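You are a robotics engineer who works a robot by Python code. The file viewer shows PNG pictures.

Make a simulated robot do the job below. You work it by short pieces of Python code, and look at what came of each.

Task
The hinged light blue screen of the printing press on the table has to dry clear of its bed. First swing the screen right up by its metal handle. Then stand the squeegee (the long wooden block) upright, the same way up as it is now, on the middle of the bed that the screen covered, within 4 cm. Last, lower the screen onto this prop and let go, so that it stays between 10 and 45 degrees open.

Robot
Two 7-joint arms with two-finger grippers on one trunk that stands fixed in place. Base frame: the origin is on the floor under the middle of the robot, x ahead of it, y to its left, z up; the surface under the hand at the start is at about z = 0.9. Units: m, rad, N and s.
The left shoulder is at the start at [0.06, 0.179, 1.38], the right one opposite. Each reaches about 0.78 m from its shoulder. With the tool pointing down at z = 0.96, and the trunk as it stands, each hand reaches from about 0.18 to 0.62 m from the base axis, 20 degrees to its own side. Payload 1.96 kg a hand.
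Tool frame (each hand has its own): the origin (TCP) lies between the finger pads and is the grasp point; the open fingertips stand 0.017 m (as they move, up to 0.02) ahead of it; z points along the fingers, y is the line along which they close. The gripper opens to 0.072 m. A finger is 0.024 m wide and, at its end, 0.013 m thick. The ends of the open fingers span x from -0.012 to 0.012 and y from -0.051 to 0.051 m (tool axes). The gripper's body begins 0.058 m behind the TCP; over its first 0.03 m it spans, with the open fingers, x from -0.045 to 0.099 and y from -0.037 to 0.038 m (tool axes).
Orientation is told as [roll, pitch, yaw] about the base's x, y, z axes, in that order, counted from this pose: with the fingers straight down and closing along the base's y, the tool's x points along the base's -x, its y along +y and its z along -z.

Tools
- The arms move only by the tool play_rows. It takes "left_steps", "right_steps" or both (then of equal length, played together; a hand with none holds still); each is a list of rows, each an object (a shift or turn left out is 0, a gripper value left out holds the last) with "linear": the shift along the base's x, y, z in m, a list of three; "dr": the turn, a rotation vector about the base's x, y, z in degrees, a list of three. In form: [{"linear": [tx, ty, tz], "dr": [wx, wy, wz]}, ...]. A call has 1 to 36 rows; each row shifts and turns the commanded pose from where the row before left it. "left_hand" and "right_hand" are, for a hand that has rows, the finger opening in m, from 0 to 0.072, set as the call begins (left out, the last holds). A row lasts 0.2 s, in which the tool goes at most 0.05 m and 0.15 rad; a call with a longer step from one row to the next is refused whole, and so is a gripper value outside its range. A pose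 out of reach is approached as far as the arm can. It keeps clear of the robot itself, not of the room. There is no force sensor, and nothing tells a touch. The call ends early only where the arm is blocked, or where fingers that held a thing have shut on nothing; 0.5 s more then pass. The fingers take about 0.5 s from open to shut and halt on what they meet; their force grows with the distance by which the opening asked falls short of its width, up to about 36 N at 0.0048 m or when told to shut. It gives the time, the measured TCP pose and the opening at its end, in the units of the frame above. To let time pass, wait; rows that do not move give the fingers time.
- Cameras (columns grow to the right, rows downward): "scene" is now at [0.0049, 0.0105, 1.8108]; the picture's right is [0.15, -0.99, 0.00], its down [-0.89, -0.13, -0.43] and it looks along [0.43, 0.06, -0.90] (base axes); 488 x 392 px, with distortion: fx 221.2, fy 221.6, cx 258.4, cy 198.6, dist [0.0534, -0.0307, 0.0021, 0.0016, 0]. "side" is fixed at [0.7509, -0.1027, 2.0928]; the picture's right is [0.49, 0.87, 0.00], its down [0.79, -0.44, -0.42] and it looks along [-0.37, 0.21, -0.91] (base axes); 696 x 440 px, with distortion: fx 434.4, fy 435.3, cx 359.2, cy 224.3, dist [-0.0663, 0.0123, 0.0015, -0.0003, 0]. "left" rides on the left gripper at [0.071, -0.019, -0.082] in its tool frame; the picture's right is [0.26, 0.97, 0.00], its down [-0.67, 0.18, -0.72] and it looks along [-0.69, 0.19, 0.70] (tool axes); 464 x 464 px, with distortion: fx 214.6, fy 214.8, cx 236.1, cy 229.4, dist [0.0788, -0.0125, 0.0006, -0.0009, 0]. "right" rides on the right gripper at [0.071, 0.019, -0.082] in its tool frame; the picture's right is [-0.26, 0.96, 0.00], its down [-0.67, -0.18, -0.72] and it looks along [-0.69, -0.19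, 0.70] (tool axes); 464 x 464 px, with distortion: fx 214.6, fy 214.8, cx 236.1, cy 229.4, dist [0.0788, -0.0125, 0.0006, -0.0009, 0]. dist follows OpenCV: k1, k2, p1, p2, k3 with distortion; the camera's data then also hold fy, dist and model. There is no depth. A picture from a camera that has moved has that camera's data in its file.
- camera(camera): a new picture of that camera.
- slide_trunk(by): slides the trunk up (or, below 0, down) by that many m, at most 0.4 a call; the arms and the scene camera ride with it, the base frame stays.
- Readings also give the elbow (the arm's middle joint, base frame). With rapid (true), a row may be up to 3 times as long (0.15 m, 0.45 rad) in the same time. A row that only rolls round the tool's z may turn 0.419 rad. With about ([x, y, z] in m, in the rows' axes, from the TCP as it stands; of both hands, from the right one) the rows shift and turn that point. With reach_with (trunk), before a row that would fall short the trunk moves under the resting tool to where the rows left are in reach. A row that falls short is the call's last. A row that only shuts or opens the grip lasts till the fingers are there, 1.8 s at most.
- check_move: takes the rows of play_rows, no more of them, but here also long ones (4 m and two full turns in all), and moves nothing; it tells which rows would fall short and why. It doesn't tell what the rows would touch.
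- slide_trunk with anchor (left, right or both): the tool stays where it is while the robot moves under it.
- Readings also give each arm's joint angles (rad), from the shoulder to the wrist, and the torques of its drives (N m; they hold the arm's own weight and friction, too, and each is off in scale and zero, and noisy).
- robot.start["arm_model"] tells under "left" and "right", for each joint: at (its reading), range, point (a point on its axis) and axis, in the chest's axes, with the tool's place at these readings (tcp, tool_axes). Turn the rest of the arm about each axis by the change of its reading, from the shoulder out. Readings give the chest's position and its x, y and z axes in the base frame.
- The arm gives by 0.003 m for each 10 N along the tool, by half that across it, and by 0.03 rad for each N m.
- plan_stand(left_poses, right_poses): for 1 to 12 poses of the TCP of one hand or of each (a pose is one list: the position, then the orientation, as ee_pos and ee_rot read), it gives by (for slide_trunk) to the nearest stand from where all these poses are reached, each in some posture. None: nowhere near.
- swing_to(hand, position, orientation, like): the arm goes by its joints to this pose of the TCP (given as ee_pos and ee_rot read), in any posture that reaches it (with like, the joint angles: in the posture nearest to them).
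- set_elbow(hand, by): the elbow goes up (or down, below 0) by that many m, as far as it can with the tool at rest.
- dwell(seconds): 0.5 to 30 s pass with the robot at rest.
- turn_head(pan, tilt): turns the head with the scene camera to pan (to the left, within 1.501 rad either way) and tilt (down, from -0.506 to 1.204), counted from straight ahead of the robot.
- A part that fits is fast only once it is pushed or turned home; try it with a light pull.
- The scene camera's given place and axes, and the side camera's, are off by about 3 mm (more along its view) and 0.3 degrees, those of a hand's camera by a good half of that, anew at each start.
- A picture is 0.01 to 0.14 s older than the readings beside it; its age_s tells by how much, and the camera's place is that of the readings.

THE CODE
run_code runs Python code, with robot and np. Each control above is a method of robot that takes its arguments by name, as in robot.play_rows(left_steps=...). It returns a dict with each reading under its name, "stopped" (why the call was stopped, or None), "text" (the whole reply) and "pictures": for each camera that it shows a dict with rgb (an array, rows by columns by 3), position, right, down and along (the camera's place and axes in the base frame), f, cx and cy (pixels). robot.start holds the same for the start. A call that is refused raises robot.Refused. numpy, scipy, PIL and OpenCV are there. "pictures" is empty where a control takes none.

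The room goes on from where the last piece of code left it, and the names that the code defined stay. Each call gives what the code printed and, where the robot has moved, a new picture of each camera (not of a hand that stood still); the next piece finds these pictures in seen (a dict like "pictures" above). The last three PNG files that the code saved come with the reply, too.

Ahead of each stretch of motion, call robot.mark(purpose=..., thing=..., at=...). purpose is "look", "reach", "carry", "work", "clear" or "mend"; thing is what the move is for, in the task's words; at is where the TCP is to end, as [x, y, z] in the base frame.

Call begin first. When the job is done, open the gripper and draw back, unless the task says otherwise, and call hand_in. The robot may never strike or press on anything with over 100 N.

Request:
begin()

```text
The code runs in /workdir/runs/start0.
time: 0.0
left_ee_pos: [0.3424, 0.5289, 1.4532]
left_ee_rot: [0.002, 0.0, -0.001]
left_opening: 0.0719
left_joint angles: [0.136, 0.7, -1.319, 1.225, -2.463, -1.677, 1.845]
left_joint torques: [-0.24, -11.05, -5.08, -4.07, -0.1, -0.02, -0.05]
left_elbow: [0.2368, 0.2355, 1.5805]
right_ee_pos: [0.5428, -0.1263, 1.4963]
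right_ee_rot: [-0.001, 0.001, 0.0]
right_opening: 0.0719
right_joint angles: [0.319, 0.824, 1.215, 0.712, 2.318, -1.923, -2.751]
right_joint torques: [0.05, -13.42, 3.34, -3.71, 0.06, -0.02, 0.04]
right_elbow: [0.2666, -0.2122, 1.5542]
trunk travel left (down, up): [-0.925, 0.065]
chest position: [0.0023, 0.002, 1.3797]
chest axes: [[1.0, -0.0002, -0.0021], [0.0002, 1.0, -0.0008], [0.0021, 0.0008, 1.0]]
head pan, tilt: [0.147, 1.121]
at 0 s; pictures: scene, right, left, side
```

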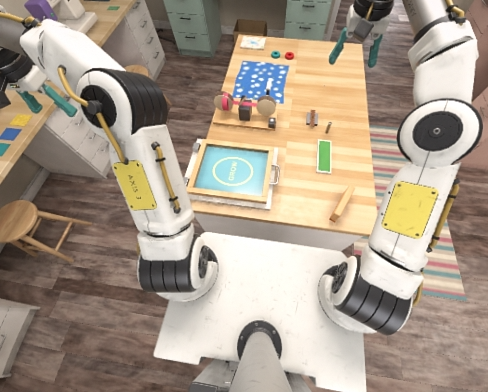

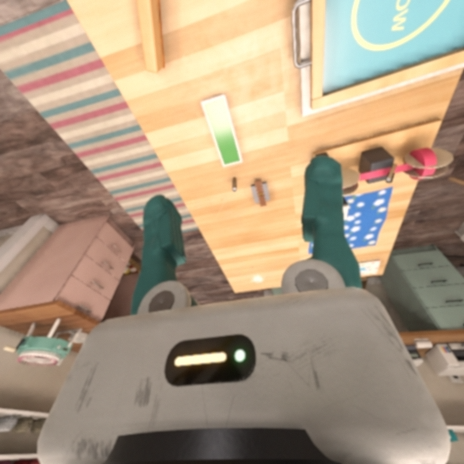

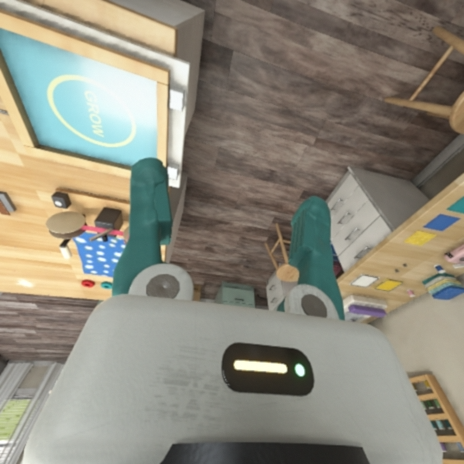

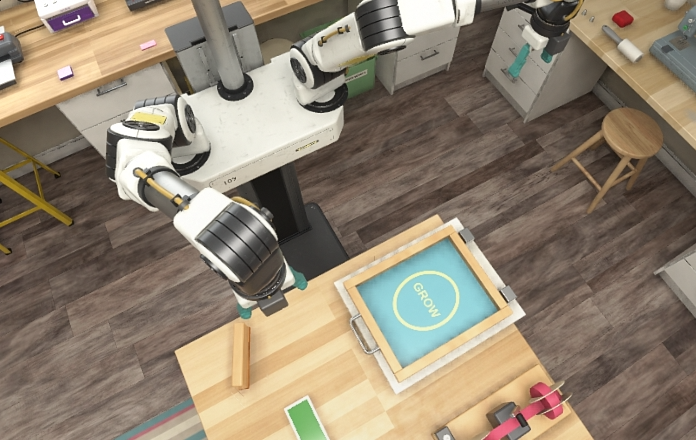

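```python
import cv2, json
from PIL import Image
st=robot.start
print(st.keys())
for k,p in st['pictures'].items():
    print(k,{a:(b if a!='rgb' else b.shape) for a,b in p.items()})
print(json.dumps(st['arm_model'],default=lambda o:o.tolist()))
def crop(p,x0,y0,x1,y1,s,name):
    im=Image.fromarray(p['rgb'][y0:y1,x0:x1]).resize(((x1-x0)*s,(y1-y0)*s),Image.BICUBIC); im.save(name)
P0=st['pictures']
crop(P0['side'],320,200,540,410,5,'a.png')
crop(P0['scene'],170,120,380,240,6,'b.png')
crop(P0['right'],120,0,464,200,4,'c.png')
```

```text
dict_keys(['stopped', 'text', 'time', 'left_ee_pos', 'left_ee_rot', 'left_opening', 'left_joint angles', 'left_joint torques', 'left_elbow', 'right_ee_pos', 'right_ee_rot', 'right_opening', 'right_joint angles', 'right_joint torques', 'right_elbow', 'trunk travel left (down, up)', 'chest position', 'chest axes', 'head pan, tilt', 'pictures', 'arm_model'])
scene {'position': array([0.0049, 0.0105, 1.8108]), 'right': array([ 1.454e-01, -9.894e-01,  5.000e-04]), 'down': array([-0.8918, -0.1312, -0.433 ]), 'along': array([ 0.4284,  0.0625, -0.9014]), 'f': 221.2, 'cx': 258.4, 'cy': 198.6, 'fy': 221.6, 'dist': array([ 0.0534, -0.0307,  0.0021,  0.0016,  0.    ]), 'model': 'radial', 'age_s': 0.019, 'rgb': (392, 488, 3)}
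right {'position': array([ 0.4713, -0.1074,  1.5762]), 'right': array([ 2.634e-01,  9.647e-01, -5.000e-04]), 'down': array([ 0.674 , -0.1838,  0.7155]), 'along': array([ 0.6902, -0.1888, -0.6986]), 'f': 214.6, 'cx': 236.1, 'cy': 229.4, 'fy': 214.8, 'dist': array([ 0.0788, -0.0125,  0.0006, -0.0009,  0.    ]), 'model': 'radial', 'age_s': 0.033, 'rgb': (464, 464, 3)}
left {'position': array([0.2714, 0.5103, 1.5344]), 'right': array([-2.622e-01,  9.650e-01, -5.000e-04]), 'down': array([0.6757, 0.184 , 0.7138]), 'along': array([ 0.6889,  0.1868, -0.7004]), 'f': 214.6, 'cx': 236.1, 'cy': 229.4, 'fy': 214.8, 'dist': array([ 0.0788, -0.0125,  0.0006, -0.0009,  0.    ]), 'model': 'radial', 'age_s': 0.04, 'rgb': (464, 464, 3)}
side {'position': array([ 0.7509, -0.1027,  2.0928]), 'right': array([0.4866, 0.8736, 0.    ]), 'down': array([ 0.7922, -0.4413, -0.4214]), 'along': array([-0.3682,  0.2051, -0.9069]), 'f': 434.4, 'cx': 359.2, 'cy': 224.3, 'fy': 435.3, 'dist': array([-0.0663,  0.0123,  0.0015, -0.0003,  0.    ]), 'model': 'radial', 'age_s': 0.044, 'rgb': (440, 696, 3)}
{"left": {"at": [0.13683, 0.70005, -1.31877, 1.22592, -2.46214, -1.67744, 1.84481], "range": [[-2.25147, 2.25147], [-0.31416, 2.70526], [-2.56563, 2.56563], [0.03491, 2.56563], [-2.86234, 2.86234], [-2.00713, 0.95993], [-3.00197, 3.00197]], "point": [[0.0573, 0.1775, -0.0993], [0.057, 0.1774, 0.0007], [0.1086, 0.1845, 0.0627], [0.2308, 0.235, 0.202], [0.2778, 0.3222, 0.2397], [0.3351, 0.526, 0.2628], [0.3353, 0.5261, 0.1928]], "axis": [[-0.0021, -0.0008, 1.0], [-0.1364, 0.9906, 0.0005], [-0.6366, -0.0873, -0.7663], [-0.7691, 0.1454, 0.6224], [-0.269, -0.957, -0.1088], [0.9626, -0.2709, 0.0029], [-0.0034, -0.0015, 1.0]], "slides": [false, false, false, false, false, false, false], "tcp": [0.3357, 0.5262, 0.0748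], "tool_axes": [[-1.0, 0.0003, -0.0034], [0.0003, 1.0, 0.0015], [0.0034, 0.0015, -1.0]]}, "right": {"at": [0.31957, 0.82432, 1.21388, 0.71157, 2.3178, -1.92405, -2.75012], "range": [[-2.25147, 2.25147], [-0.31416, 2.70526], [-2.56563, 2.56563], [0.03491, 2.56563], [-2.86234, 2.86234], [-2.00713, 0.95993], [-3.00197, 3.00197]], "point": [[0.0573, -0.1796, -0.0996], [0.057, -0.1797, 0.0004], [0.1134, -0.1984, 0.0555], [0.2628, -0.2139, 0.1752], [0.3516, -0.2046, 0.2322], [0.5361, -0.1286, 0.3065], [0.5363, -0.1285, 0.2365]], "axis": [[0.0021, 0.0008, -1.0], [0.3141, 0.9494, 0.0014], [0.6955, -0.2311, 0.6803], [-0.4958, 0.5309, 0.6872], [0.8663, 0.3574, 0.3489], [0.3812, -0.9245, 0.0005], [0.0031, 0.0008, -1.0]], "slides": [false, false, false, false, false, false, false], "tcp": [0.5366, -0.1284, 0.1185], "tool_axes": [[-1.0, 0.0005, -0.0031], [0.0005, 1.0, 0.0008], [0.0031, 0.0008, -1.0]]}}
at 0 s; pictures: a.png, b.png, c.png
```

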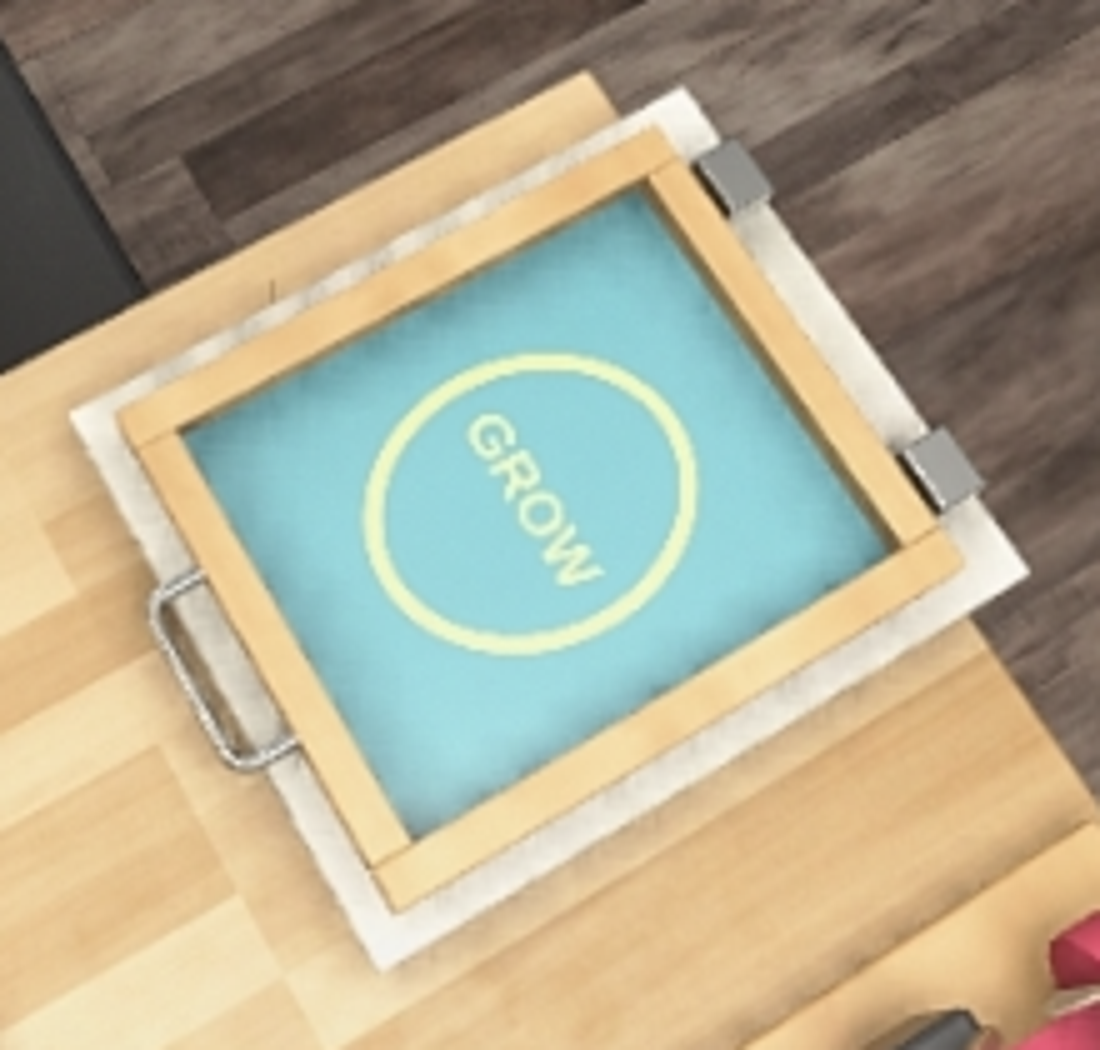

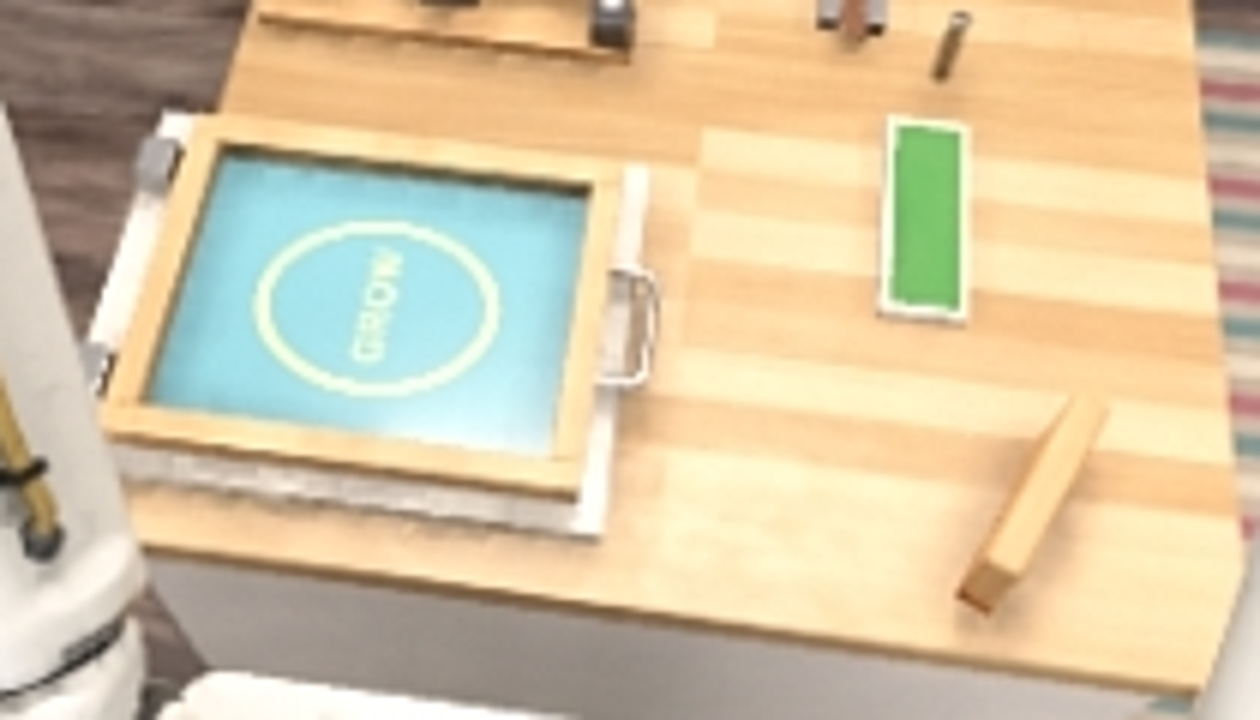

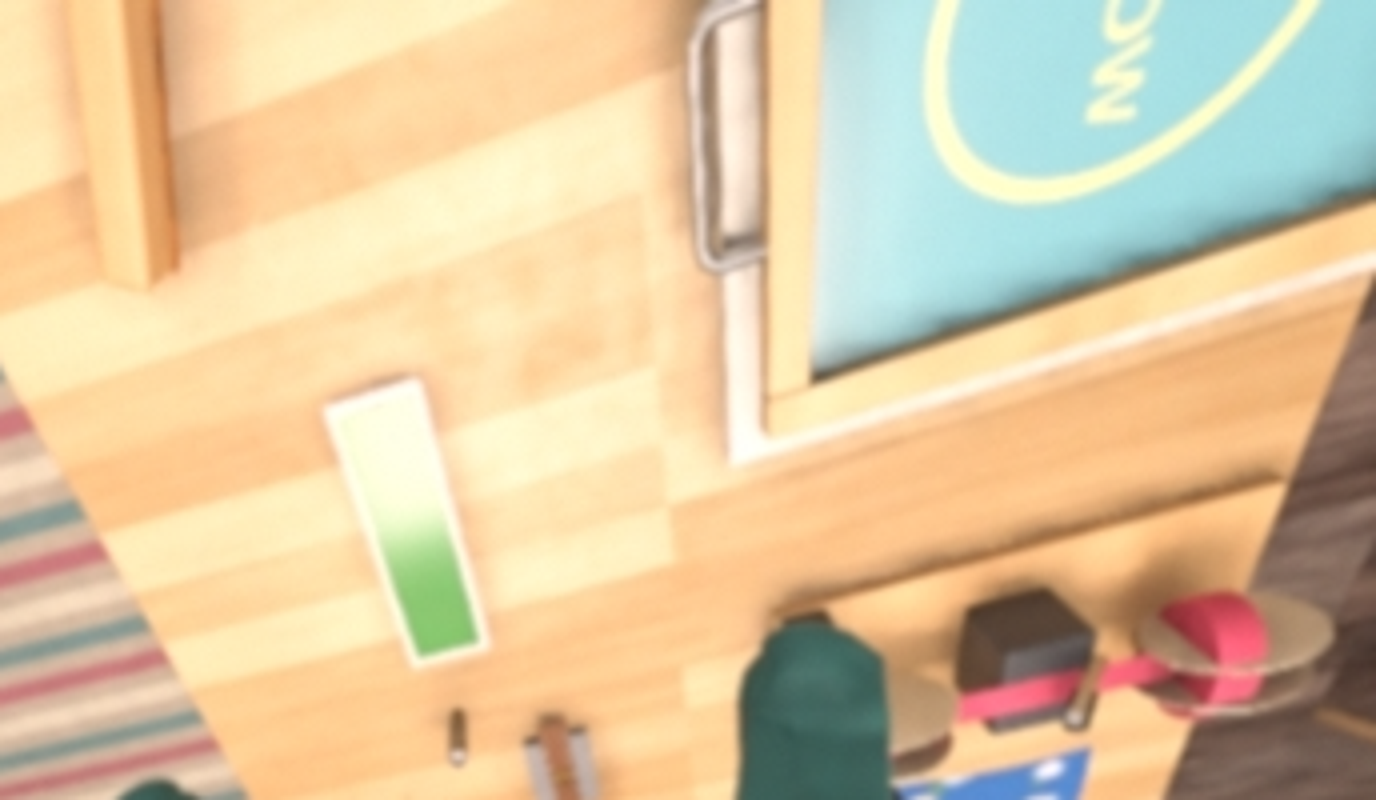

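```python
crop(P0['left'],0,0,240,220,5,'a.png')
crop(P0['side'],200,295,290,405,10,'b.png')
crop(P0['scene'],310,170,380,240,14,'c.png')
```

```text
at 0 s; pictures: a.png, b.png, c.png
```

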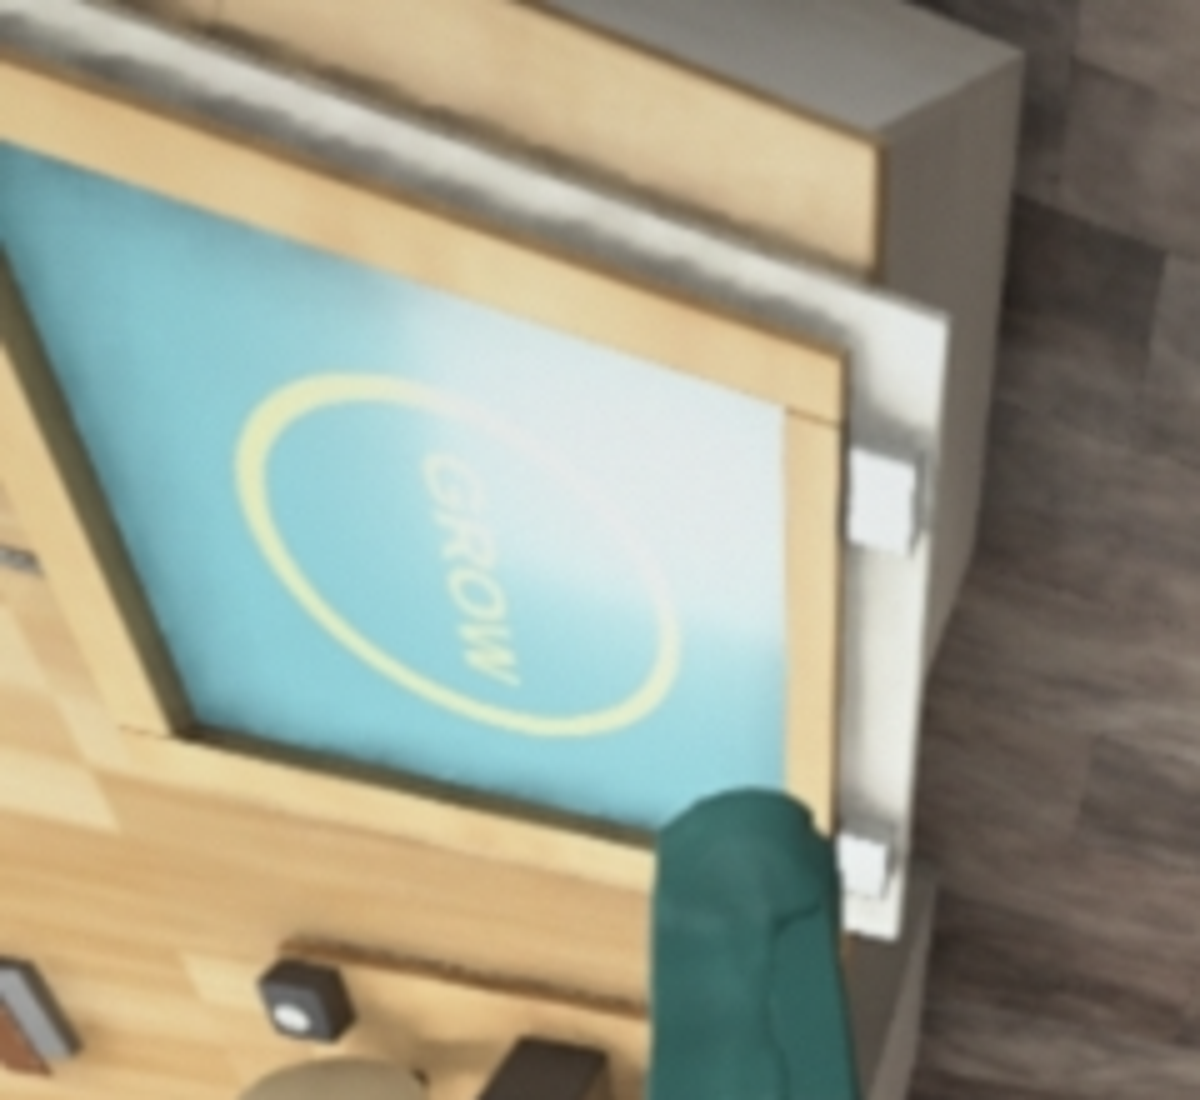

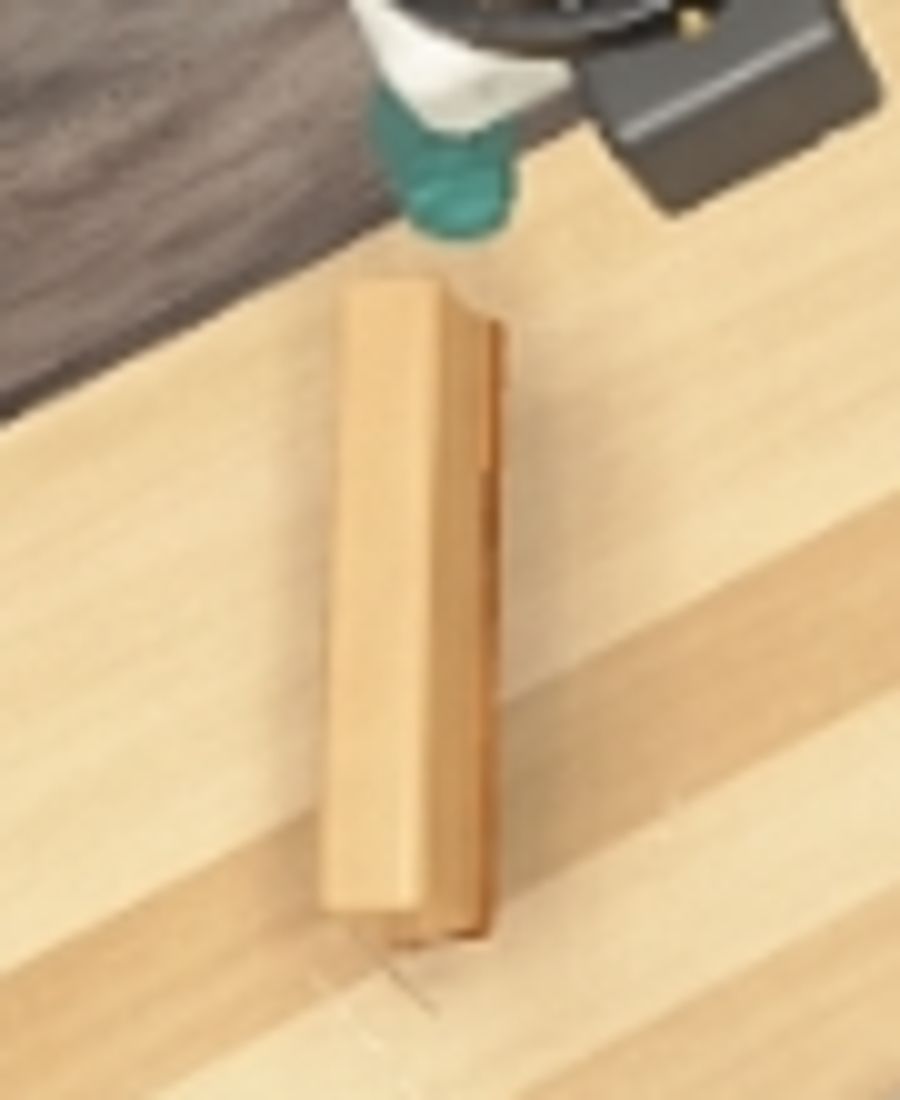

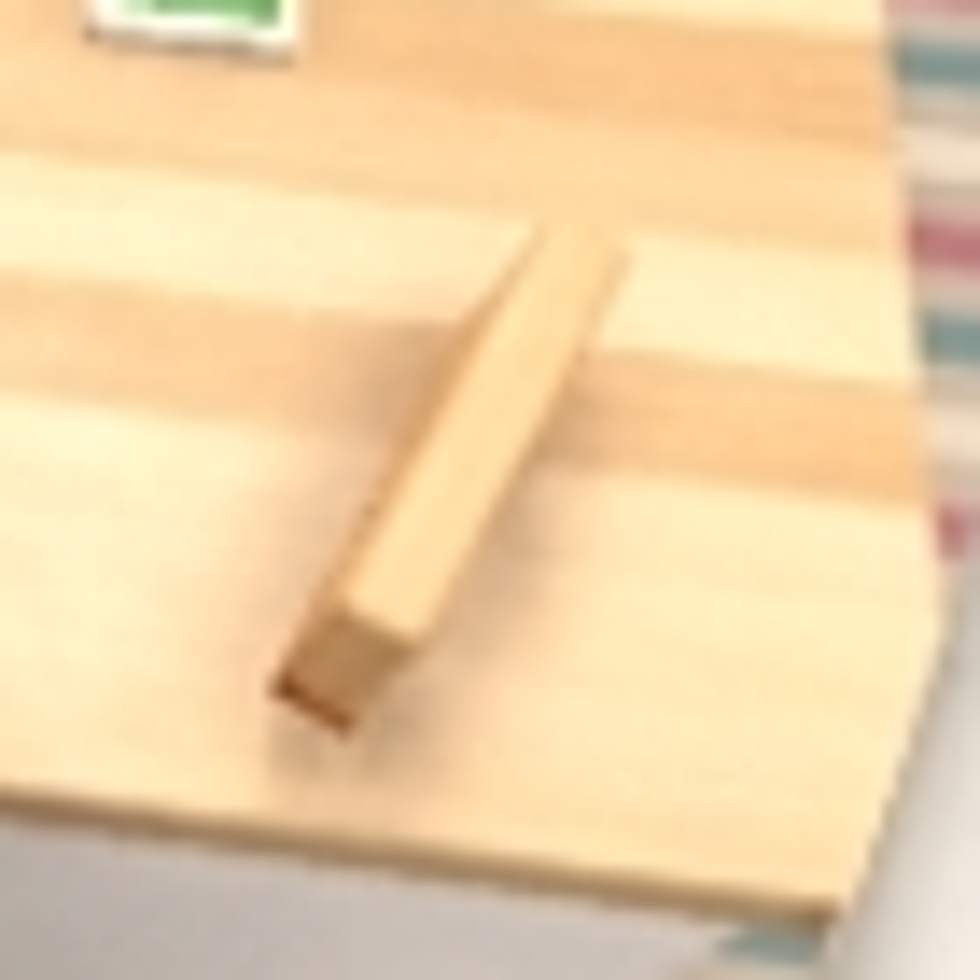

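```python
from scipy.spatial.transform import Rotation as Rot
np.set_printoptions(precision=4,suppress=True)
def Kof(p): return np.array([[p['f'],0,p['cx']],[0,p.get('fy',p['f']),p['cy']],[0,0,1.]])
def Rof(p): return np.array([p['right'],p['down'],p['along']])
def ray(p,uv):
    n=cv2.undistortPointsIter(np.array([[uv]],float),Kof(p),np.array(p['dist'],float),None,None,(3,100,1e-9))[0,0]
    d=Rof(p).T@np.array([n[0],n[1],1.]); return np.array(p['position']),d/np.linalg.norm(d)
def proj(p,X):
    X=np.atleast_2d(np.array(X,float)); c=(X-p['position'])@Rof(p).T
    return cv2.projectPoints(c,np.zeros(3),np.zeros(3),Kof(p),np.array(p['dist'],float))[0][:,0]
def tri(obs):
    A=np.zeros((3,3));b=np.zeros(3)
    for p,uv in obs:
        o,d=ray(p,uv);M=np.eye(3)-np.outer(d,d);A+=M;b+=M@o
    X=np.linalg.solve(A,b)
    return X,[np.round(proj(p,X)[0]-uv,1) for p,uv in obs]
def onz(p,uv,z):
    o,d=ray(p,uv);return o+d*(z-o[2])/d[2]
def C(x0,y0,s): return lambda u,v:np.array([x0+(u+.5)/s-.5,y0+(v+.5)/s-.5])
sd=C(320,200,5); sc=C(170,120,6); rt=C(120,0,4); lf=C(0,0,5); sd2=C(200,295,10); sc2=C(310,170,14)
S,E,Rr,L=P0['side'],P0['scene'],P0['right'],P0['left']
pts={
'frame near-right':[(S,sd(117,414)),(E,sc(578,490))],
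'frame far-right':[(S,sd(398,912)),(E,sc(624,163)),(Rr,rt(768,436))],
'frame near-left':[(S,sd(654,126)),(E,sc(100,428)),(L,lf(843,358))],
'frame far-left':[(S,sd(964,562)),(E,sc(198,120))],
'bed near-right':[(S,sd(70,413)),(E,sc(603,533))],
'bed far-right':[(S,sd(383,970)),(E,sc(648,168)),(Rr,rt(732,463))],
'bed near-left':[(S,sd(683,87)),(L,lf(948,318))],
'bed far-left':[(S,sd(1029,571)),(E,sc(165,112)),(L,lf(897,938))],
'hinge near':[(S,sd(737,175)),(L,lf(882,498))],
'hinge far':[(S,sd(946,467)),(L,lf(862,865)),(E,sc(157,160))],
'table corner':[(S,sd(587,70)),(L,lf(877,145))],
'handle near corner':[(S,sd(156,600)),(E,sc(640,380)),(Rr,rt(700,28))],
'handle far corner':[(S,sd(240,762)),(E,sc(652,280)),(Rr,rt(708,260))],
'handle far root':[(S,sd(298,745)),(E,sc(612,271)),(Rr,rt(765,254))],
'sq top near-left':[(S,sd2(440,277)),(E,sc2(345,603))],
'sq top near-right':[(S,sd2(342,277)),(E,sc2(418,645))],
'sq top far-left':[(S,sd2(420,908)),(E,sc2(555,210)),(Rr,rt(148,290))],
'sq top far-right':[(S,sd2(322,908)),(E,sc2(630,245)),(Rr,rt(103,280))],
'sq bot near-left':[(S,sd2(505,322)),(E,sc2(272,695))],
'sq bot far-left':[(S,sd2(490,938)),(Rr,rt(178,270))],
}
T={}
for k,o in pts.items():
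    T[k],e=tri(o);print(k,T[k],e)
```

```text
frame near-right [0.4135 0.0354 0.934 ] [array([ 0.5, -0.2]), array([0.3, 0.1])]
frame far-right [0.7144 0.0361 0.9324] [array([ 0.7, -0.2]), array([0.5, 0.1]), array([ 0.3, -0.2])]
frame near-left [0.4135 0.3935 0.9358] [array([ 0.2, -0. ]), array([ 0.2, -0.3]), array([ 0.2, -1.2])]
frame far-left [0.7113 0.3991 0.9265] [array([ 0.1, -0.1]), array([0.1, 0. ])]
bed near-right [0.393  0.0143 0.9099] [array([ 0.2, -0.1]), array([0.1, 0. ])]
bed far-right [0.7343 0.0171 0.9057] [array([ 0.5, -0.1]), array([ 0.3, -0. ]), array([ 0.1, -0.4])]
bed near-left [0.3935 0.4333 0.912 ] [array([0.1, 0. ]), array([-0.1, -0.1])]
bed far-left [0.7322 0.4349 0.9115] [array([ 0.1, -0.4]), array([ 0.5, -0.6]), array([ 0.5, -0.9])]
hinge near [0.4638 0.4141 0.9422] [array([-0.4, -0.1]), array([0.3, 0.5])]
hinge far [0.6625 0.4157 0.9395] [array([-0.7, -0.4]), array([ 1.2, -1. ]), array([ 0.5, -1.1])]
table corner [0.349  0.3967 0.8925] [array([0.1, 0. ]), array([-0.1, -0.3])]
handle near corner [0.5155 0.0029 0.9297] [array([0.1, 0.7]), array([-0.1, -0.3]), array([ 0., -2.])]
handle far corner [0.6102 0.0026 0.9249] [array([0.6, 0.2]), array([ 0.1, -0.2]), array([-0.3, -1. ])]
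handle far root [0.6172 0.0349 0.921 ] [array([0.9, 0.1]), array([ 0.2, -0.3]), array([-0.6, -1.2])]
sq top near-left [ 0.3908 -0.2478  0.9619] [array([ 0.2, -0.1]), array([0.1, 0. ])]
sq top near-right [ 0.3795 -0.269   0.9642] [array([ 0.7, -0.2]), array([0.4, 0.1])]
sq top far-left [ 0.5339 -0.3132  0.9613] [array([ 0.8, -0. ]), array([0.4, 0. ]), array([-0.2, -0.4])]
sq top far-right [ 0.5231 -0.3342  0.9642] [array([0.8, 0.1]), array([ 0.4, -0. ]), array([-0.4, -0.7])]
sq bot near-left [ 0.3884 -0.2464  0.8911] [array([ 0., -0.]), array([0., 0.])]
sq bot far-left [ 0.5367 -0.3126  0.8966] [array([ 0.5, -0.1]), array([-0.5, -0.1])]
at 0 s; pictures: none, as the robot has not moved
```

```python
from scipy.optimize import least_squares
AM=st['arm_model']
CA=np.array(st['chest axes']).T; CP=np.array(st['chest position'])
def fk(h,q,dz=0,full=False):
    m=AM[h];R=np.eye(3);t=np.zeros(3);pts=[]
    for i in range(7):
        p=np.array(m['point'][i]);a=np.array(m['axis'][i]);a=a/np.linalg.norm(a)
        pts.append(R@p+t)
        Ri=cv2.Rodrigues(a*(q[i]-m['at'][i]))[0]
        t=t+R@(p-Ri@p);R=R@Ri
    o=CP+[0,0,dz]
    P=CA@(R@np.array(m['tcp'])+t)+o; RR=CA@R@np.array(m['tool_axes']).T
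    if full: return P,RR,np.array([CA@x+o for x in pts])
    return P,RR
R0=np.diag([-1.,1,-1])
def Rx(d): return Rot.from_euler('x',d,degrees=True).as_matrix()
def Ry(d): return Rot.from_euler('y',d,degrees=True).as_matrix()
def Rz(d): return Rot.from_euler('z',d,degrees=True).as_matrix()
def rpy2R(r): return Rot.from_euler('xyz',r).as_matrix()@R0
def R2rpy(R): return Rot.from_matrix(R@R0.T).as_euler('xyz')
def ik(h,P,R,q0,dz=0,w=0.002):
    rg=np.array(AM[h]['range']);q0=np.clip(q0,rg[:,0]+.031,rg[:,1]-.031)
    def f(q):
        p,r=fk(h,q,dz);return np.r_[p-P,0.2*cv2.Rodrigues(r@R.T)[0][:,0],w*(q-q0)]
    s=least_squares(f,q0,bounds=(rg[:,0]+.03,rg[:,1]-.03),max_nfev=60)
    return s.x,np.linalg.norm(s.fun[:6])
for h in('left','right'):
    P,R,pp=fk(h,st[h+'_joint angles'],full=True);print(P,R2rpy(R));print(pp)
    q=np.array(st[h+'_joint angles'])
    for e in(0.04,0.2,0.4,0.6,0.8,1.0):
        q[3]=e;pp=fk(h,q,full=True)[2];print(e,np.linalg.norm(pp[5]-pp[1]))
def pose(P,R): return [float(x) for x in np.r_[P,R2rpy(R)]]
for yaw in(0,180):
  for pit in(0,15,25,35,45):
    R=Ry(-pit)@Rz(yaw)@R0
    try: r=robot.plan_stand(right_poses=[pose([0.55,0.21,0.965],R),pose([0.55,0.21,1.03],R),pose([0.445,-0.285,0.95],Rz(-24.6)@R)]);print(yaw,pit,r['text'])
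    except Exception as e: print(e)
```

```text
[0.3385 0.5282 1.4537] [ 0.0022 -0.0008 -0.0014]
[[0.0594 0.1794 1.2801]
 [0.0593 0.1794 1.3801]
 [0.1111 0.1865 1.442 ]
 [0.2336 0.237  1.581 ]
 [0.2808 0.3241 1.6187]
 [0.3384 0.5278 1.6417]
 [0.3385 0.528  1.5717]]
0.04 0.5843289960973848
0.2 0.5870637880262449
0.4 0.5852300248000467
0.6 0.5775805703405212
0.8 0.5641931448278517
1.0 0.545203941807164
[ 0.5391 -0.1257  1.4974] [ 0.001  -0.0022  0.0019]
[[ 0.0594 -0.1777  1.2801]
 [ 0.0593 -0.1777  1.3801]
 [ 0.1158 -0.1963  1.4351]
 [ 0.2654 -0.2117  1.5546]
 [ 0.3543 -0.2022  1.6115]
 [ 0.5388 -0.1259  1.6854]
 [ 0.5389 -0.1258  1.6154]]
0.04 0.584298981398606
0.2 0.5870451068648009
0.4 0.585225512907511
0.6 0.5775900895678987
0.8 0.5642164000832612
1.0 0.5452404754384489
0 0 by: None
0 15 by: None
0 25 by: None
0 35 by: -0.2
0 45 by: -0.2
180 0 by: None
180 15 by: None
180 25 by: None
180 35 by: -0.2
180 45 by: -0.2
at 0 s; pictures: scene, side
```

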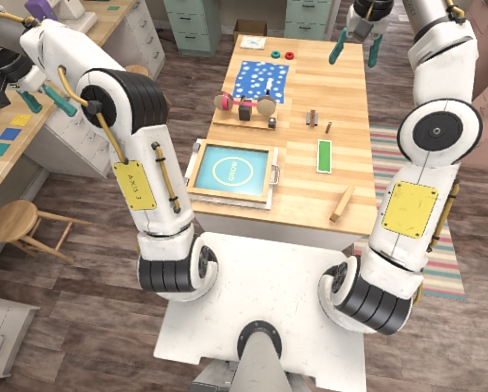

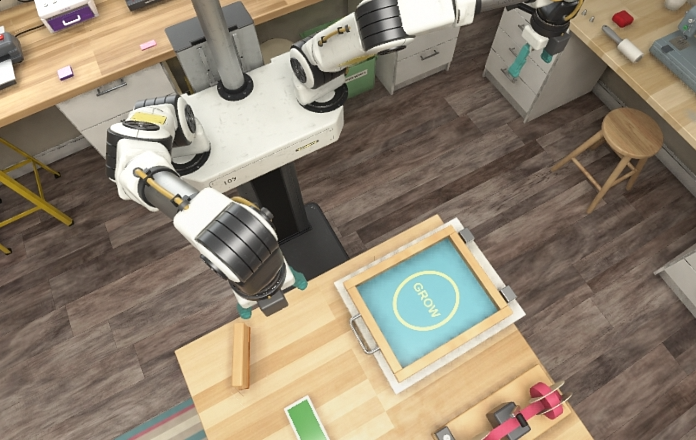

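```python
from scipy.spatial.transform import Slerp
HY,HZ=0.41,0.925
def hpos(th,x=0.558,y0=0.0,z0=0.924):
    v=Rx(-th)@np.array([0,y0-HY,z0-HZ]);return np.array([x,HY,HZ])+v
def LR(a,p,yaw): return Rx(a)@Ry(-p)@Rz(yaw)@R0
def follow(h,poses,q,dz):
    out=[]
    for P,R in poses:
        q,e=ik(h,P,R,q,dz);out.append((q,e))
    return out
def wd(h,P,R,dz):
    sh=np.array([0.0593,0.1794 if h=='left' else -0.1777,1.38+dz]);return np.linalg.norm(P-0.188*R[:,2]-sh)
for dz in(-0.1,-0.14,-0.18,-0.22):
    print('dz',dz)
    for p in(20,25,35,40):
        print(' L p',p,'start',[round(wd('left',hpos(0),LR(a,p,0),dz),3) for a in(20,30,40)],'top105',[round(wd('left',hpos(105),LR(a,p,0),dz),3) for a in(-15,0,15,30)],'top115',[round(wd('left',hpos(115),LR(a,p,0),dz),3) for a in(0,15,30)])
    print(' R',[(p,round(wd('right',np.array([0.54,0.21,0.96]),LR(0,p,0),dz),3)) for p in(30,35,40,45,50)])
```

```text
dz -0.1
 L p 20 start [np.float64(0.531), np.float64(0.549), np.float64(0.569)] top105 [np.float64(0.616), np.float64(0.591), np.float64(0.564), np.float64(0.536)] top115 [np.float64(0.623), np.float64(0.593), np.float64(0.563)]
 L p 25 start [np.float64(0.52), np.float64(0.538), np.float64(0.557)] top105 [np.float64(0.602), np.float64(0.577), np.float64(0.551), np.float64(0.524)] top115 [np.float64(0.611), np.float64(0.581), np.float64(0.551)]
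 L p 35 start [np.float64(0.501), np.float64(0.518), np.float64(0.536)] top105 [np.float64(0.574), np.float64(0.551), np.float64(0.526), np.float64(0.5)] top115 [np.float64(0.587), np.float64(0.559), np.float64(0.531)]
 L p 40 start [np.float64(0.494), np.float64(0.509), np.float64(0.526)] top105 [np.float64(0.561), np.float64(0.538), np.float64(0.514), np.float64(0.49)] top115 [np.float64(0.575), np.float64(0.549), np.float64(0.522)]
 R [(30, np.float64(0.57)), (35, np.float64(0.563)), (40, np.float64(0.557)), (45, np.float64(0.553)), (50, np.float64(0.551))]
dz -0.14
 L p 20 start [np.float64(0.518), np.float64(0.536), np.float64(0.554)] top105 [np.float64(0.631), np.float64(0.607), np.float64(0.58), np.float64(0.552)] top115 [np.float64(0.637), np.float64(0.607), np.float64(0.576)]
 L p 25 start [np.float64(0.507), np.float64(0.524), np.float64(0.542)] top105 [np.float64(0.617), np.float64(0.593), np.float64(0.567), np.float64(0.539)] top115 [np.float64(0.624), np.float64(0.595), np.float64(0.564)]
 L p 35 start [np.float64(0.486), np.float64(0.502), np.float64(0.519)] top105 [np.float64(0.589), np.float64(0.566), np.float64(0.542), np.float64(0.516)] top115 [np.float64(0.6), np.float64(0.572), np.float64(0.543)]
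 L p 40 start [np.float64(0.477), np.float64(0.493), np.float64(0.509)] top105 [np.float64(0.575), np.float64(0.553), np.float64(0.53), np.float64(0.505)] top115 [np.float64(0.588), np.float64(0.561), np.float64(0.534)]
 R [(30, np.float64(0.56)), (35, np.float64(0.552)), (40, np.float64(0.546)), (45, np.float64(0.541)), (50, np.float64(0.538))]
dz -0.18
 L p 20 start [np.float64(0.508), np.float64(0.525), np.float64(0.543)] top105 [np.float64(0.648), np.float64(0.625), np.float64(0.598), np.float64(0.57)] top115 [np.float64(0.653), np.float64(0.623), np.float64(0.592)]
 L p 25 start [np.float64(0.496), np.float64(0.512), np.float64(0.53)] top105 [np.float64(0.634), np.float64(0.611), np.float64(0.585), np.float64(0.558)] top115 [np.float64(0.64), np.float64(0.611), np.float64(0.58)]
 L p 35 start [np.float64(0.473), np.float64(0.489), np.float64(0.505)] top105 [np.float64(0.606), np.float64(0.584), np.float64(0.56), np.float64(0.533)] top115 [np.float64(0.615), np.float64(0.587), np.float64(0.559)]
 L p 40 start [np.float64(0.464), np.float64(0.478), np.float64(0.494)] top105 [np.float64(0.591), np.float64(0.571), np.float64(0.547), np.float64(0.522)] top115 [np.float64(0.603), np.float64(0.576), np.float64(0.549)]
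 R [(30, np.float64(0.553)), (35, np.float64(0.545)), (40, np.float64(0.538)), (45, np.float64(0.532)), (50, np.float64(0.527))]
dz -0.22
 L p 20 start [np.float64(0.501), np.float64(0.517), np.float64(0.534)] top105 [np.float64(0.667), np.float64(0.645), np.float64(0.619), np.float64(0.591)] top115 [np.float64(0.67), np.float64(0.641), np.float64(0.61)]
 L p 25 start [np.float64(0.488), np.float64(0.504), np.float64(0.52)] top105 [np.float64(0.653), np.float64(0.631), np.float64(0.606), np.float64(0.578)] top115 [np.float64(0.658), np.float64(0.629), np.float64(0.598)]
 L p 35 start [np.float64(0.464), np.float64(0.479), np.float64(0.494)] top105 [np.float64(0.624), np.float64(0.604), np.float64(0.58), np.float64(0.554)] top115 [np.float64(0.632), np.float64(0.605), np.float64(0.576)]
 L p 40 start [np.float64(0.453), np.float64(0.467), np.float64(0.482)] top105 [np.float64(0.61), np.float64(0.591), np.float64(0.568), np.float64(0.542)] top115 [np.float64(0.62), np.float64(0.594), np.float64(0.566)]
 R [(30, np.float64(0.549)), (35, np.float64(0.54)), (40, np.float64(0.532)), (45, np.float64(0.525)), (50, np.float64(0.52))]
at 0 s; pictures: none, as the robot has not moved
```

```python
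def rows_between(poses):
    rows=[]
    for (P,R),(P2,R2) in zip(poses[:-1],poses[1:]):
        rows.append({'linear':[float(x) for x in P2-P],'dr':[float(x) for x in Rot.from_matrix(R2@R.T).as_rotvec(degrees=True)]})
    return rows
def cur(r,h): return np.array(r[h+'_ee_pos']),rpy2R(r[h+'_ee_rot'])
dz=-0.14
for yaw in(0,180,-180):
    p=25 if yaw==0 else 35
    P,R=cur(st,'left');P=P+[0,0,dz]
    Rg=LR(30,p,yaw);Pp=hpos(0)-0.1*Rg[:,2]
    ps=[(P+(Pp-P)*s,LR(30*s,p*s,yaw*s)) for s in np.linspace(0,1,21)[1:]]+[(hpos(t),LR(30-t*0.2,p,yaw)) for t in range(0,111,10)]
    o=follow('left',ps,np.array(st['left_joint angles']),dz)
    print('left yaw',yaw)
    for i in(4,9,14,19,20,23,26,29,31): print(i,np.round(o[i][0],2),round(o[i][1],4),fk('left',o[i][0],dz,True)[2][3])
for yaw in(0,180,-180):
    p=35 if yaw==0 else 45
    P,R=cur(st,'right');P=P+[0,0,dz]
    Pg=np.array([0.44,-0.283,0.95]);Pe=np.array([0.545,0.21,0.965])
    ps=[(P+(Pg-P)*s,Rz(-24.6*s)@LR(0,p*s,yaw*s)) for s in np.linspace(0,1,21)[1:]]+[(Pg+(Pe-Pg)*s+[0,0,0.08*np.sin(np.pi*s)],Rz(-24.6*(1-s))@LR(0,p,yaw)) for s in np.linspace(0,1,11)[1:]]
    o=follow('right',ps,np.array(st['right_joint angles']),dz)
    print('right yaw',yaw)
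    for i in(4,9,14,19,24,29): print(i,np.round(o[i][0],2),round(o[i][1],4),fk('right',o[i][0],dz,True)[2][3])
    ps=[(a-[0,0,dz],b) for a,b in ps]
    print(robot.check_move(right_steps=rows_between([cur(st,'right')]+ps))['text'])
```

```text
left yaw 0
4 [-0.75  0.67 -1.67  1.89 -2.42 -1.21  2.02] 0.0 [0.2038 0.0925 1.4537]
9 [-1.24  0.91 -1.63  2.14 -2.19 -0.94  2.3 ] 0.0 [ 0.1597 -0.0098  1.4079]
14 [-1.45  1.24 -1.4   1.96 -2.08 -0.84  2.75] 0.0 [ 0.1242 -0.0715  1.3229]
19 [-1.47  1.97 -1.72  1.51 -1.57 -1.22  2.97] 0.0291 [ 0.1179 -0.0666  1.1399]
20 [-1.3   1.97 -1.53  1.36 -1.57 -0.97  2.97] 0.0298 [ 0.158  -0.0504  1.1331]
23 [-1.24  1.73 -1.84  1.56 -1.66 -1.3   2.78] 0.0 [ 0.177  -0.0637  1.2076]
26 [-0.93  1.35 -1.98  1.55 -1.73 -1.45  2.37] 0.0 [ 0.2414 -0.0098  1.3114]
29 [-0.25  1.1  -1.81  1.12 -1.67 -1.56  2.15] 0.0 [0.2971 0.1525 1.3698]
31 [ 0.55  1.15 -1.56  0.24 -1.46 -1.56  2.34] 0.005 [0.252  0.3371 1.3498]
left yaw 180
4 [-0.73  0.85 -1.78  1.94 -2.21 -1.31  2.65] 0.0 [0.2291 0.0728 1.4242]
9 [-1.02  0.11 -1.11  2.24 -0.26  0.53  1.66] 0.0002 [0.109  0.1576 1.5068]
14 [-1.33  0.74 -1.03  2.11  0.22  0.34  2.59] 0.0 [ 0.1353 -0.0028  1.4274]
19 [-1.64  1.91 -1.53  1.68  1.53  0.93  2.97] 0.0226 [ 0.0757 -0.0761  1.1482]
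20 [-1.39  1.97 -1.44  1.45  1.57  0.74  2.97] 0.0224 [ 0.1366 -0.0579  1.1318]
23 [-1.38  1.55 -1.64  1.72  1.39  0.93  2.72] 0.0 [ 0.144 -0.079  1.247]
26 [-1.14  0.96 -1.7   1.72  1.11  0.93  2.36] 0.0 [ 0.1807 -0.0046  1.3996]
29 [-0.16  0.46 -0.89  1.33  0.65  0.93  2.27] 0.0002 [0.2013 0.1839 1.4723]
31 [0.94 0.71 0.43 0.93 0.01 0.93 2.41] 0.0131 [0.1879 0.3321 1.425 ]
left yaw -180
4 [-0.81  0.42 -1.6   1.94 -2.65 -1.05  1.39] 0.0 [0.1589 0.1243 1.4873]
9 [-1.33  0.45 -1.53  2.24 -2.69 -0.57  1.07] 0.0 [0.1211 0.073  1.4828]
14 [-1.36  0.78 -1.08  2.11 -2.78 -0.35  0.89] 0.0 [ 0.131  -0.012   1.4197]
19 [-1.43  1.32 -0.98  1.58 -2.83 -0.54  0.59] 0.0 [ 0.1246 -0.0801  1.2891]
20 [-1.18  1.53 -0.92  1.33 -2.81 -0.46  0.58] 0.0 [ 0.188  -0.0601  1.2313]
23 [-1.24  0.9  -1.08  1.72 -2.83 -0.48  0.17] 0.0 [ 0.161  -0.0205  1.3942]
26 [-1.08  0.45 -1.27  1.72 -2.83 -0.63 -0.3 ] 0.0 [0.1483 0.0832 1.4786]
29 [-0.21  0.5  -0.99  1.33 -2.41 -0.96 -0.91] 0.0 [0.2074 0.1768 1.4684]
31 [ 0.42  0.87 -0.79  0.74 -2.14 -1.23 -1.02] 0.0001 [0.2508 0.293  1.3966]
right yaw 0
4 [ 0.86  0.69  1.34  1.5   2.38 -1.35 -2.53] 0.0 [ 0.2013 -0.2911  1.4427]
9 [ 1.07  0.63  1.27  1.94  2.2  -0.88 -2.3 ] 0.0 [ 0.169  -0.3092  1.4516]
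14 [ 0.96  0.64  0.91  2.19  1.57 -0.51 -1.66] 0.0 [ 0.1843 -0.3077  1.4439]
19 [ 1.04  1.06  0.78  2.24  0.65 -0.79 -1.02] 0.0 [ 0.2058 -0.3784  1.351 ]
24 [ 0.46  1.03  1.08  2.02  1.21 -1.04 -1.21] 0.0 [ 0.2875 -0.256   1.3661]
29 [-0.38  1.54  1.03  0.91  1.28 -1.03 -1.63] 0.0 [ 0.3    -0.0512  1.2295]
every row is in reach
right yaw 180
4 [ 0.81  1.41  2.02  1.59  1.57 -1.89 -2.97] 0.0132 [ 0.2644 -0.3468  1.2984]
9 [ 0.08  0.19  0.05  2.28  1.56 -0.09 -2.97] 0.0628 [ 0.1449 -0.1828  1.4984]
14 [-0.09  0.42 -0.2   2.27  0.44 -0.13 -2.56] 0.0 [ 0.2005 -0.1724  1.4727]
19 [-0.11  0.87 -0.27  2.28  0.15 -0.72 -2.85] 0.0 [ 0.2865 -0.1614  1.3891]
24 [-1.22  0.82 -0.78  2.09  0.79 -0.13 -2.97] 0.0 [0.1556 0.0148 1.4067]
29 [-1.34  1.62 -1.13  1.02  0.81  0.48 -2.38] 0.0 [0.1506 0.0772 1.213 ]
right hand would fall short: row 5, 6, 7, 8, 9, 10, 11, 12, 13, 14, 15, 16, 17, 18, 19, 20, 21, 22, 23, 24, 25, 26, 27, 28, 29, 30 (row 5: joint 7 at its end (1 is at the shoulder); short by 0.006 m and 0.035 rad; another posture of the arm reaches the last pose; with reach_with the robot looks for a place from which the rows are in reach)
right yaw -180
4 [ 0.84  0.56  1.21  1.55  2.51 -1.23 -1.81] 0.0 [ 0.186  -0.2704  1.4624]
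9 [ 0.86  0.36  0.93  2.01  2.47 -0.61 -0.87] 0.0 [ 0.155  -0.2469  1.4853]
14 [ 0.67  0.49  0.59  2.27  1.13 -0.36  1.26] 0.0001 [ 0.1906 -0.2567  1.465 ]
19 [ 1.03  1.13  0.74  2.28  0.37 -0.98  2.31] 0.0 [ 0.2098 -0.3844  1.3332]
24 [ 0.46  1.1   1.08  2.09  0.94 -1.19  2.09] 0.0 [ 0.2954 -0.2594  1.3481]
29 [-0.35  1.56  1.03  1.02  0.99 -1.07  1.72] 0.0 [ 0.3027 -0.0571  1.2241]
every row is in reach
at 0 s; pictures: scene, side
```

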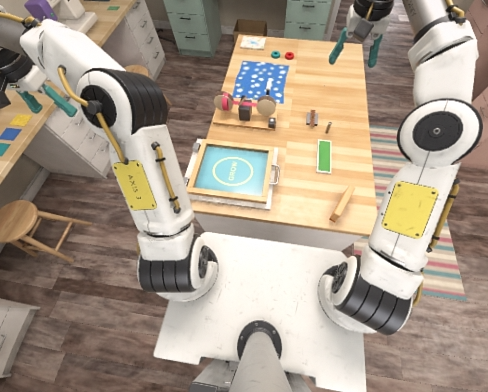

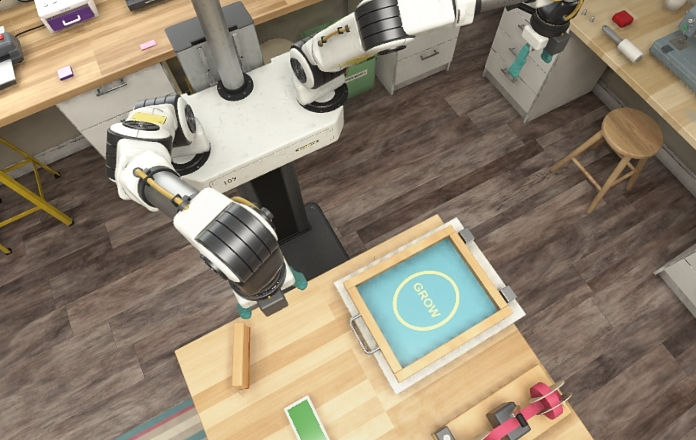

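```python
def slerp(R1,R2,s): return Rot.from_rotvec(s*Rot.from_matrix(R2@R1.T).as_rotvec()).as_matrix()@R1
for dz in(-0.10,-0.14):
  for yaw,p,a0,a1 in[(0,25,30,15),(0,25,20,20),(0,20,15,25),(-180,35,30,10),(-180,35,35,0),(-180,30,35,15)]:
    P,R=cur(st,'left');P=P+[0,0,dz]
    Rg=LR(a0,p,yaw);Pp=hpos(0)-0.1*Rg[:,2]
    ps=[(P+(Pp-P)*s,LR(a0*s,p*s,yaw*s)) for s in np.linspace(0,1,11)[1:]]+[(hpos(t),LR(a0+(a1-a0)*t/110,p,yaw)) for t in list(range(0,121,10))+list(range(110,10,-10))]
    ps=[(a-[0,0,dz],b) for a,b in ps]
    r=robot.check_move(left_steps=rows_between([cur(st,'left')]+ps))
    print(dz,yaw,p,a0,a1,r['text'])
print(r.keys())
```

```text
-0.1 0 25 30 15 left hand would fall short: row 9, 10, 11, 12, 13, 23 (row 9: the arm would meet the other arm; short by 0.047 m and 0.052 rad; another posture of the arm reaches the last pose; with reach_with the robot looks for a place from which the rows are in reach)
-0.1 0 25 20 20 left hand would fall short: row 10, 11, 12 (row 10: the arm would meet the robot's body; short by 0.038 m and 0.035 rad; another posture of the arm reaches the last pose; with reach_with the robot looks for a place from which the rows are in reach)
-0.1 0 20 15 25 left hand would fall short: row 10, 11, 12 (row 10: joint 7 at its end (1 is at the shoulder); short by 0.01 m and 0.0 rad; another posture of the arm reaches the last pose; with reach_with the robot looks for a place from which the rows are in reach)
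-0.1 -180 35 30 10 left hand would fall short: row 10 (row 10: the arm would meet the other arm; short by 0.033 m and 0.175 rad; another posture of the arm reaches the last pose; with reach_with the robot looks for a place from which the rows are in reach)
-0.1 -180 35 35 0 left hand would fall short: row 10, 11, 23 (row 10: the arm would meet the other arm; short by 0.069 m and 0.349 rad; another posture of the arm reaches the last pose; with reach_with the robot looks for a place from which the rows are in reach)
-0.1 -180 30 35 15 every row is in reach
-0.14 0 25 30 15 left hand would fall short: row 9, 10, 11, 12, 13, 23, 24 (row 9: the arm would meet the other arm; short by 0.044 m and 0.052 rad; another posture of the arm reaches the last pose; with reach_with the robot looks for a place from which the rows are in reach)
-0.14 0 25 20 20 left hand would fall short: row 10, 11, 12, 23 (row 10: the arm would meet the other arm; short by 0.044 m and 0.052 rad; another posture of the arm reaches the last pose; with reach_with the robot looks for a place from which the rows are in reach)
-0.14 0 20 15 25 left hand would fall short: row 11, 12, 23 (row 11: the arm would meet the robot's body; short by 0.098 m and 0.0 rad; another posture of the arm reaches the last pose; with reach_with the robot looks for a place from which the rows are in reach)
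-0.14 -180 35 30 10 left hand would fall short: row 10, 11, 23 (row 10: the arm would meet the other arm; short by 0.02 m and 0.105 rad; another posture of the arm reaches the last pose; with reach_with the robot looks for a place from which the rows are in reach)
-0.14 -180 35 35 0 left hand would fall short: row 10, 11, 23, 24 (row 10: the arm would meet the other arm; short by 0.052 m and 0.279 rad; another posture of the arm reaches the last pose; with reach_with the robot looks for a place from which the rows are in reach)
-0.14 -180 30 35 15 left hand would fall short: row 23 (row 23: the arm is stretched; short by 0.024 m and 0.017 rad; another posture of the arm reaches the last pose; with reach_with the robot looks for a place from which the rows are in reach)
dict_keys(['stopped', 'text', 'left hand would fall short', 'pictures'])
at 0 s; pictures: scene, side
```

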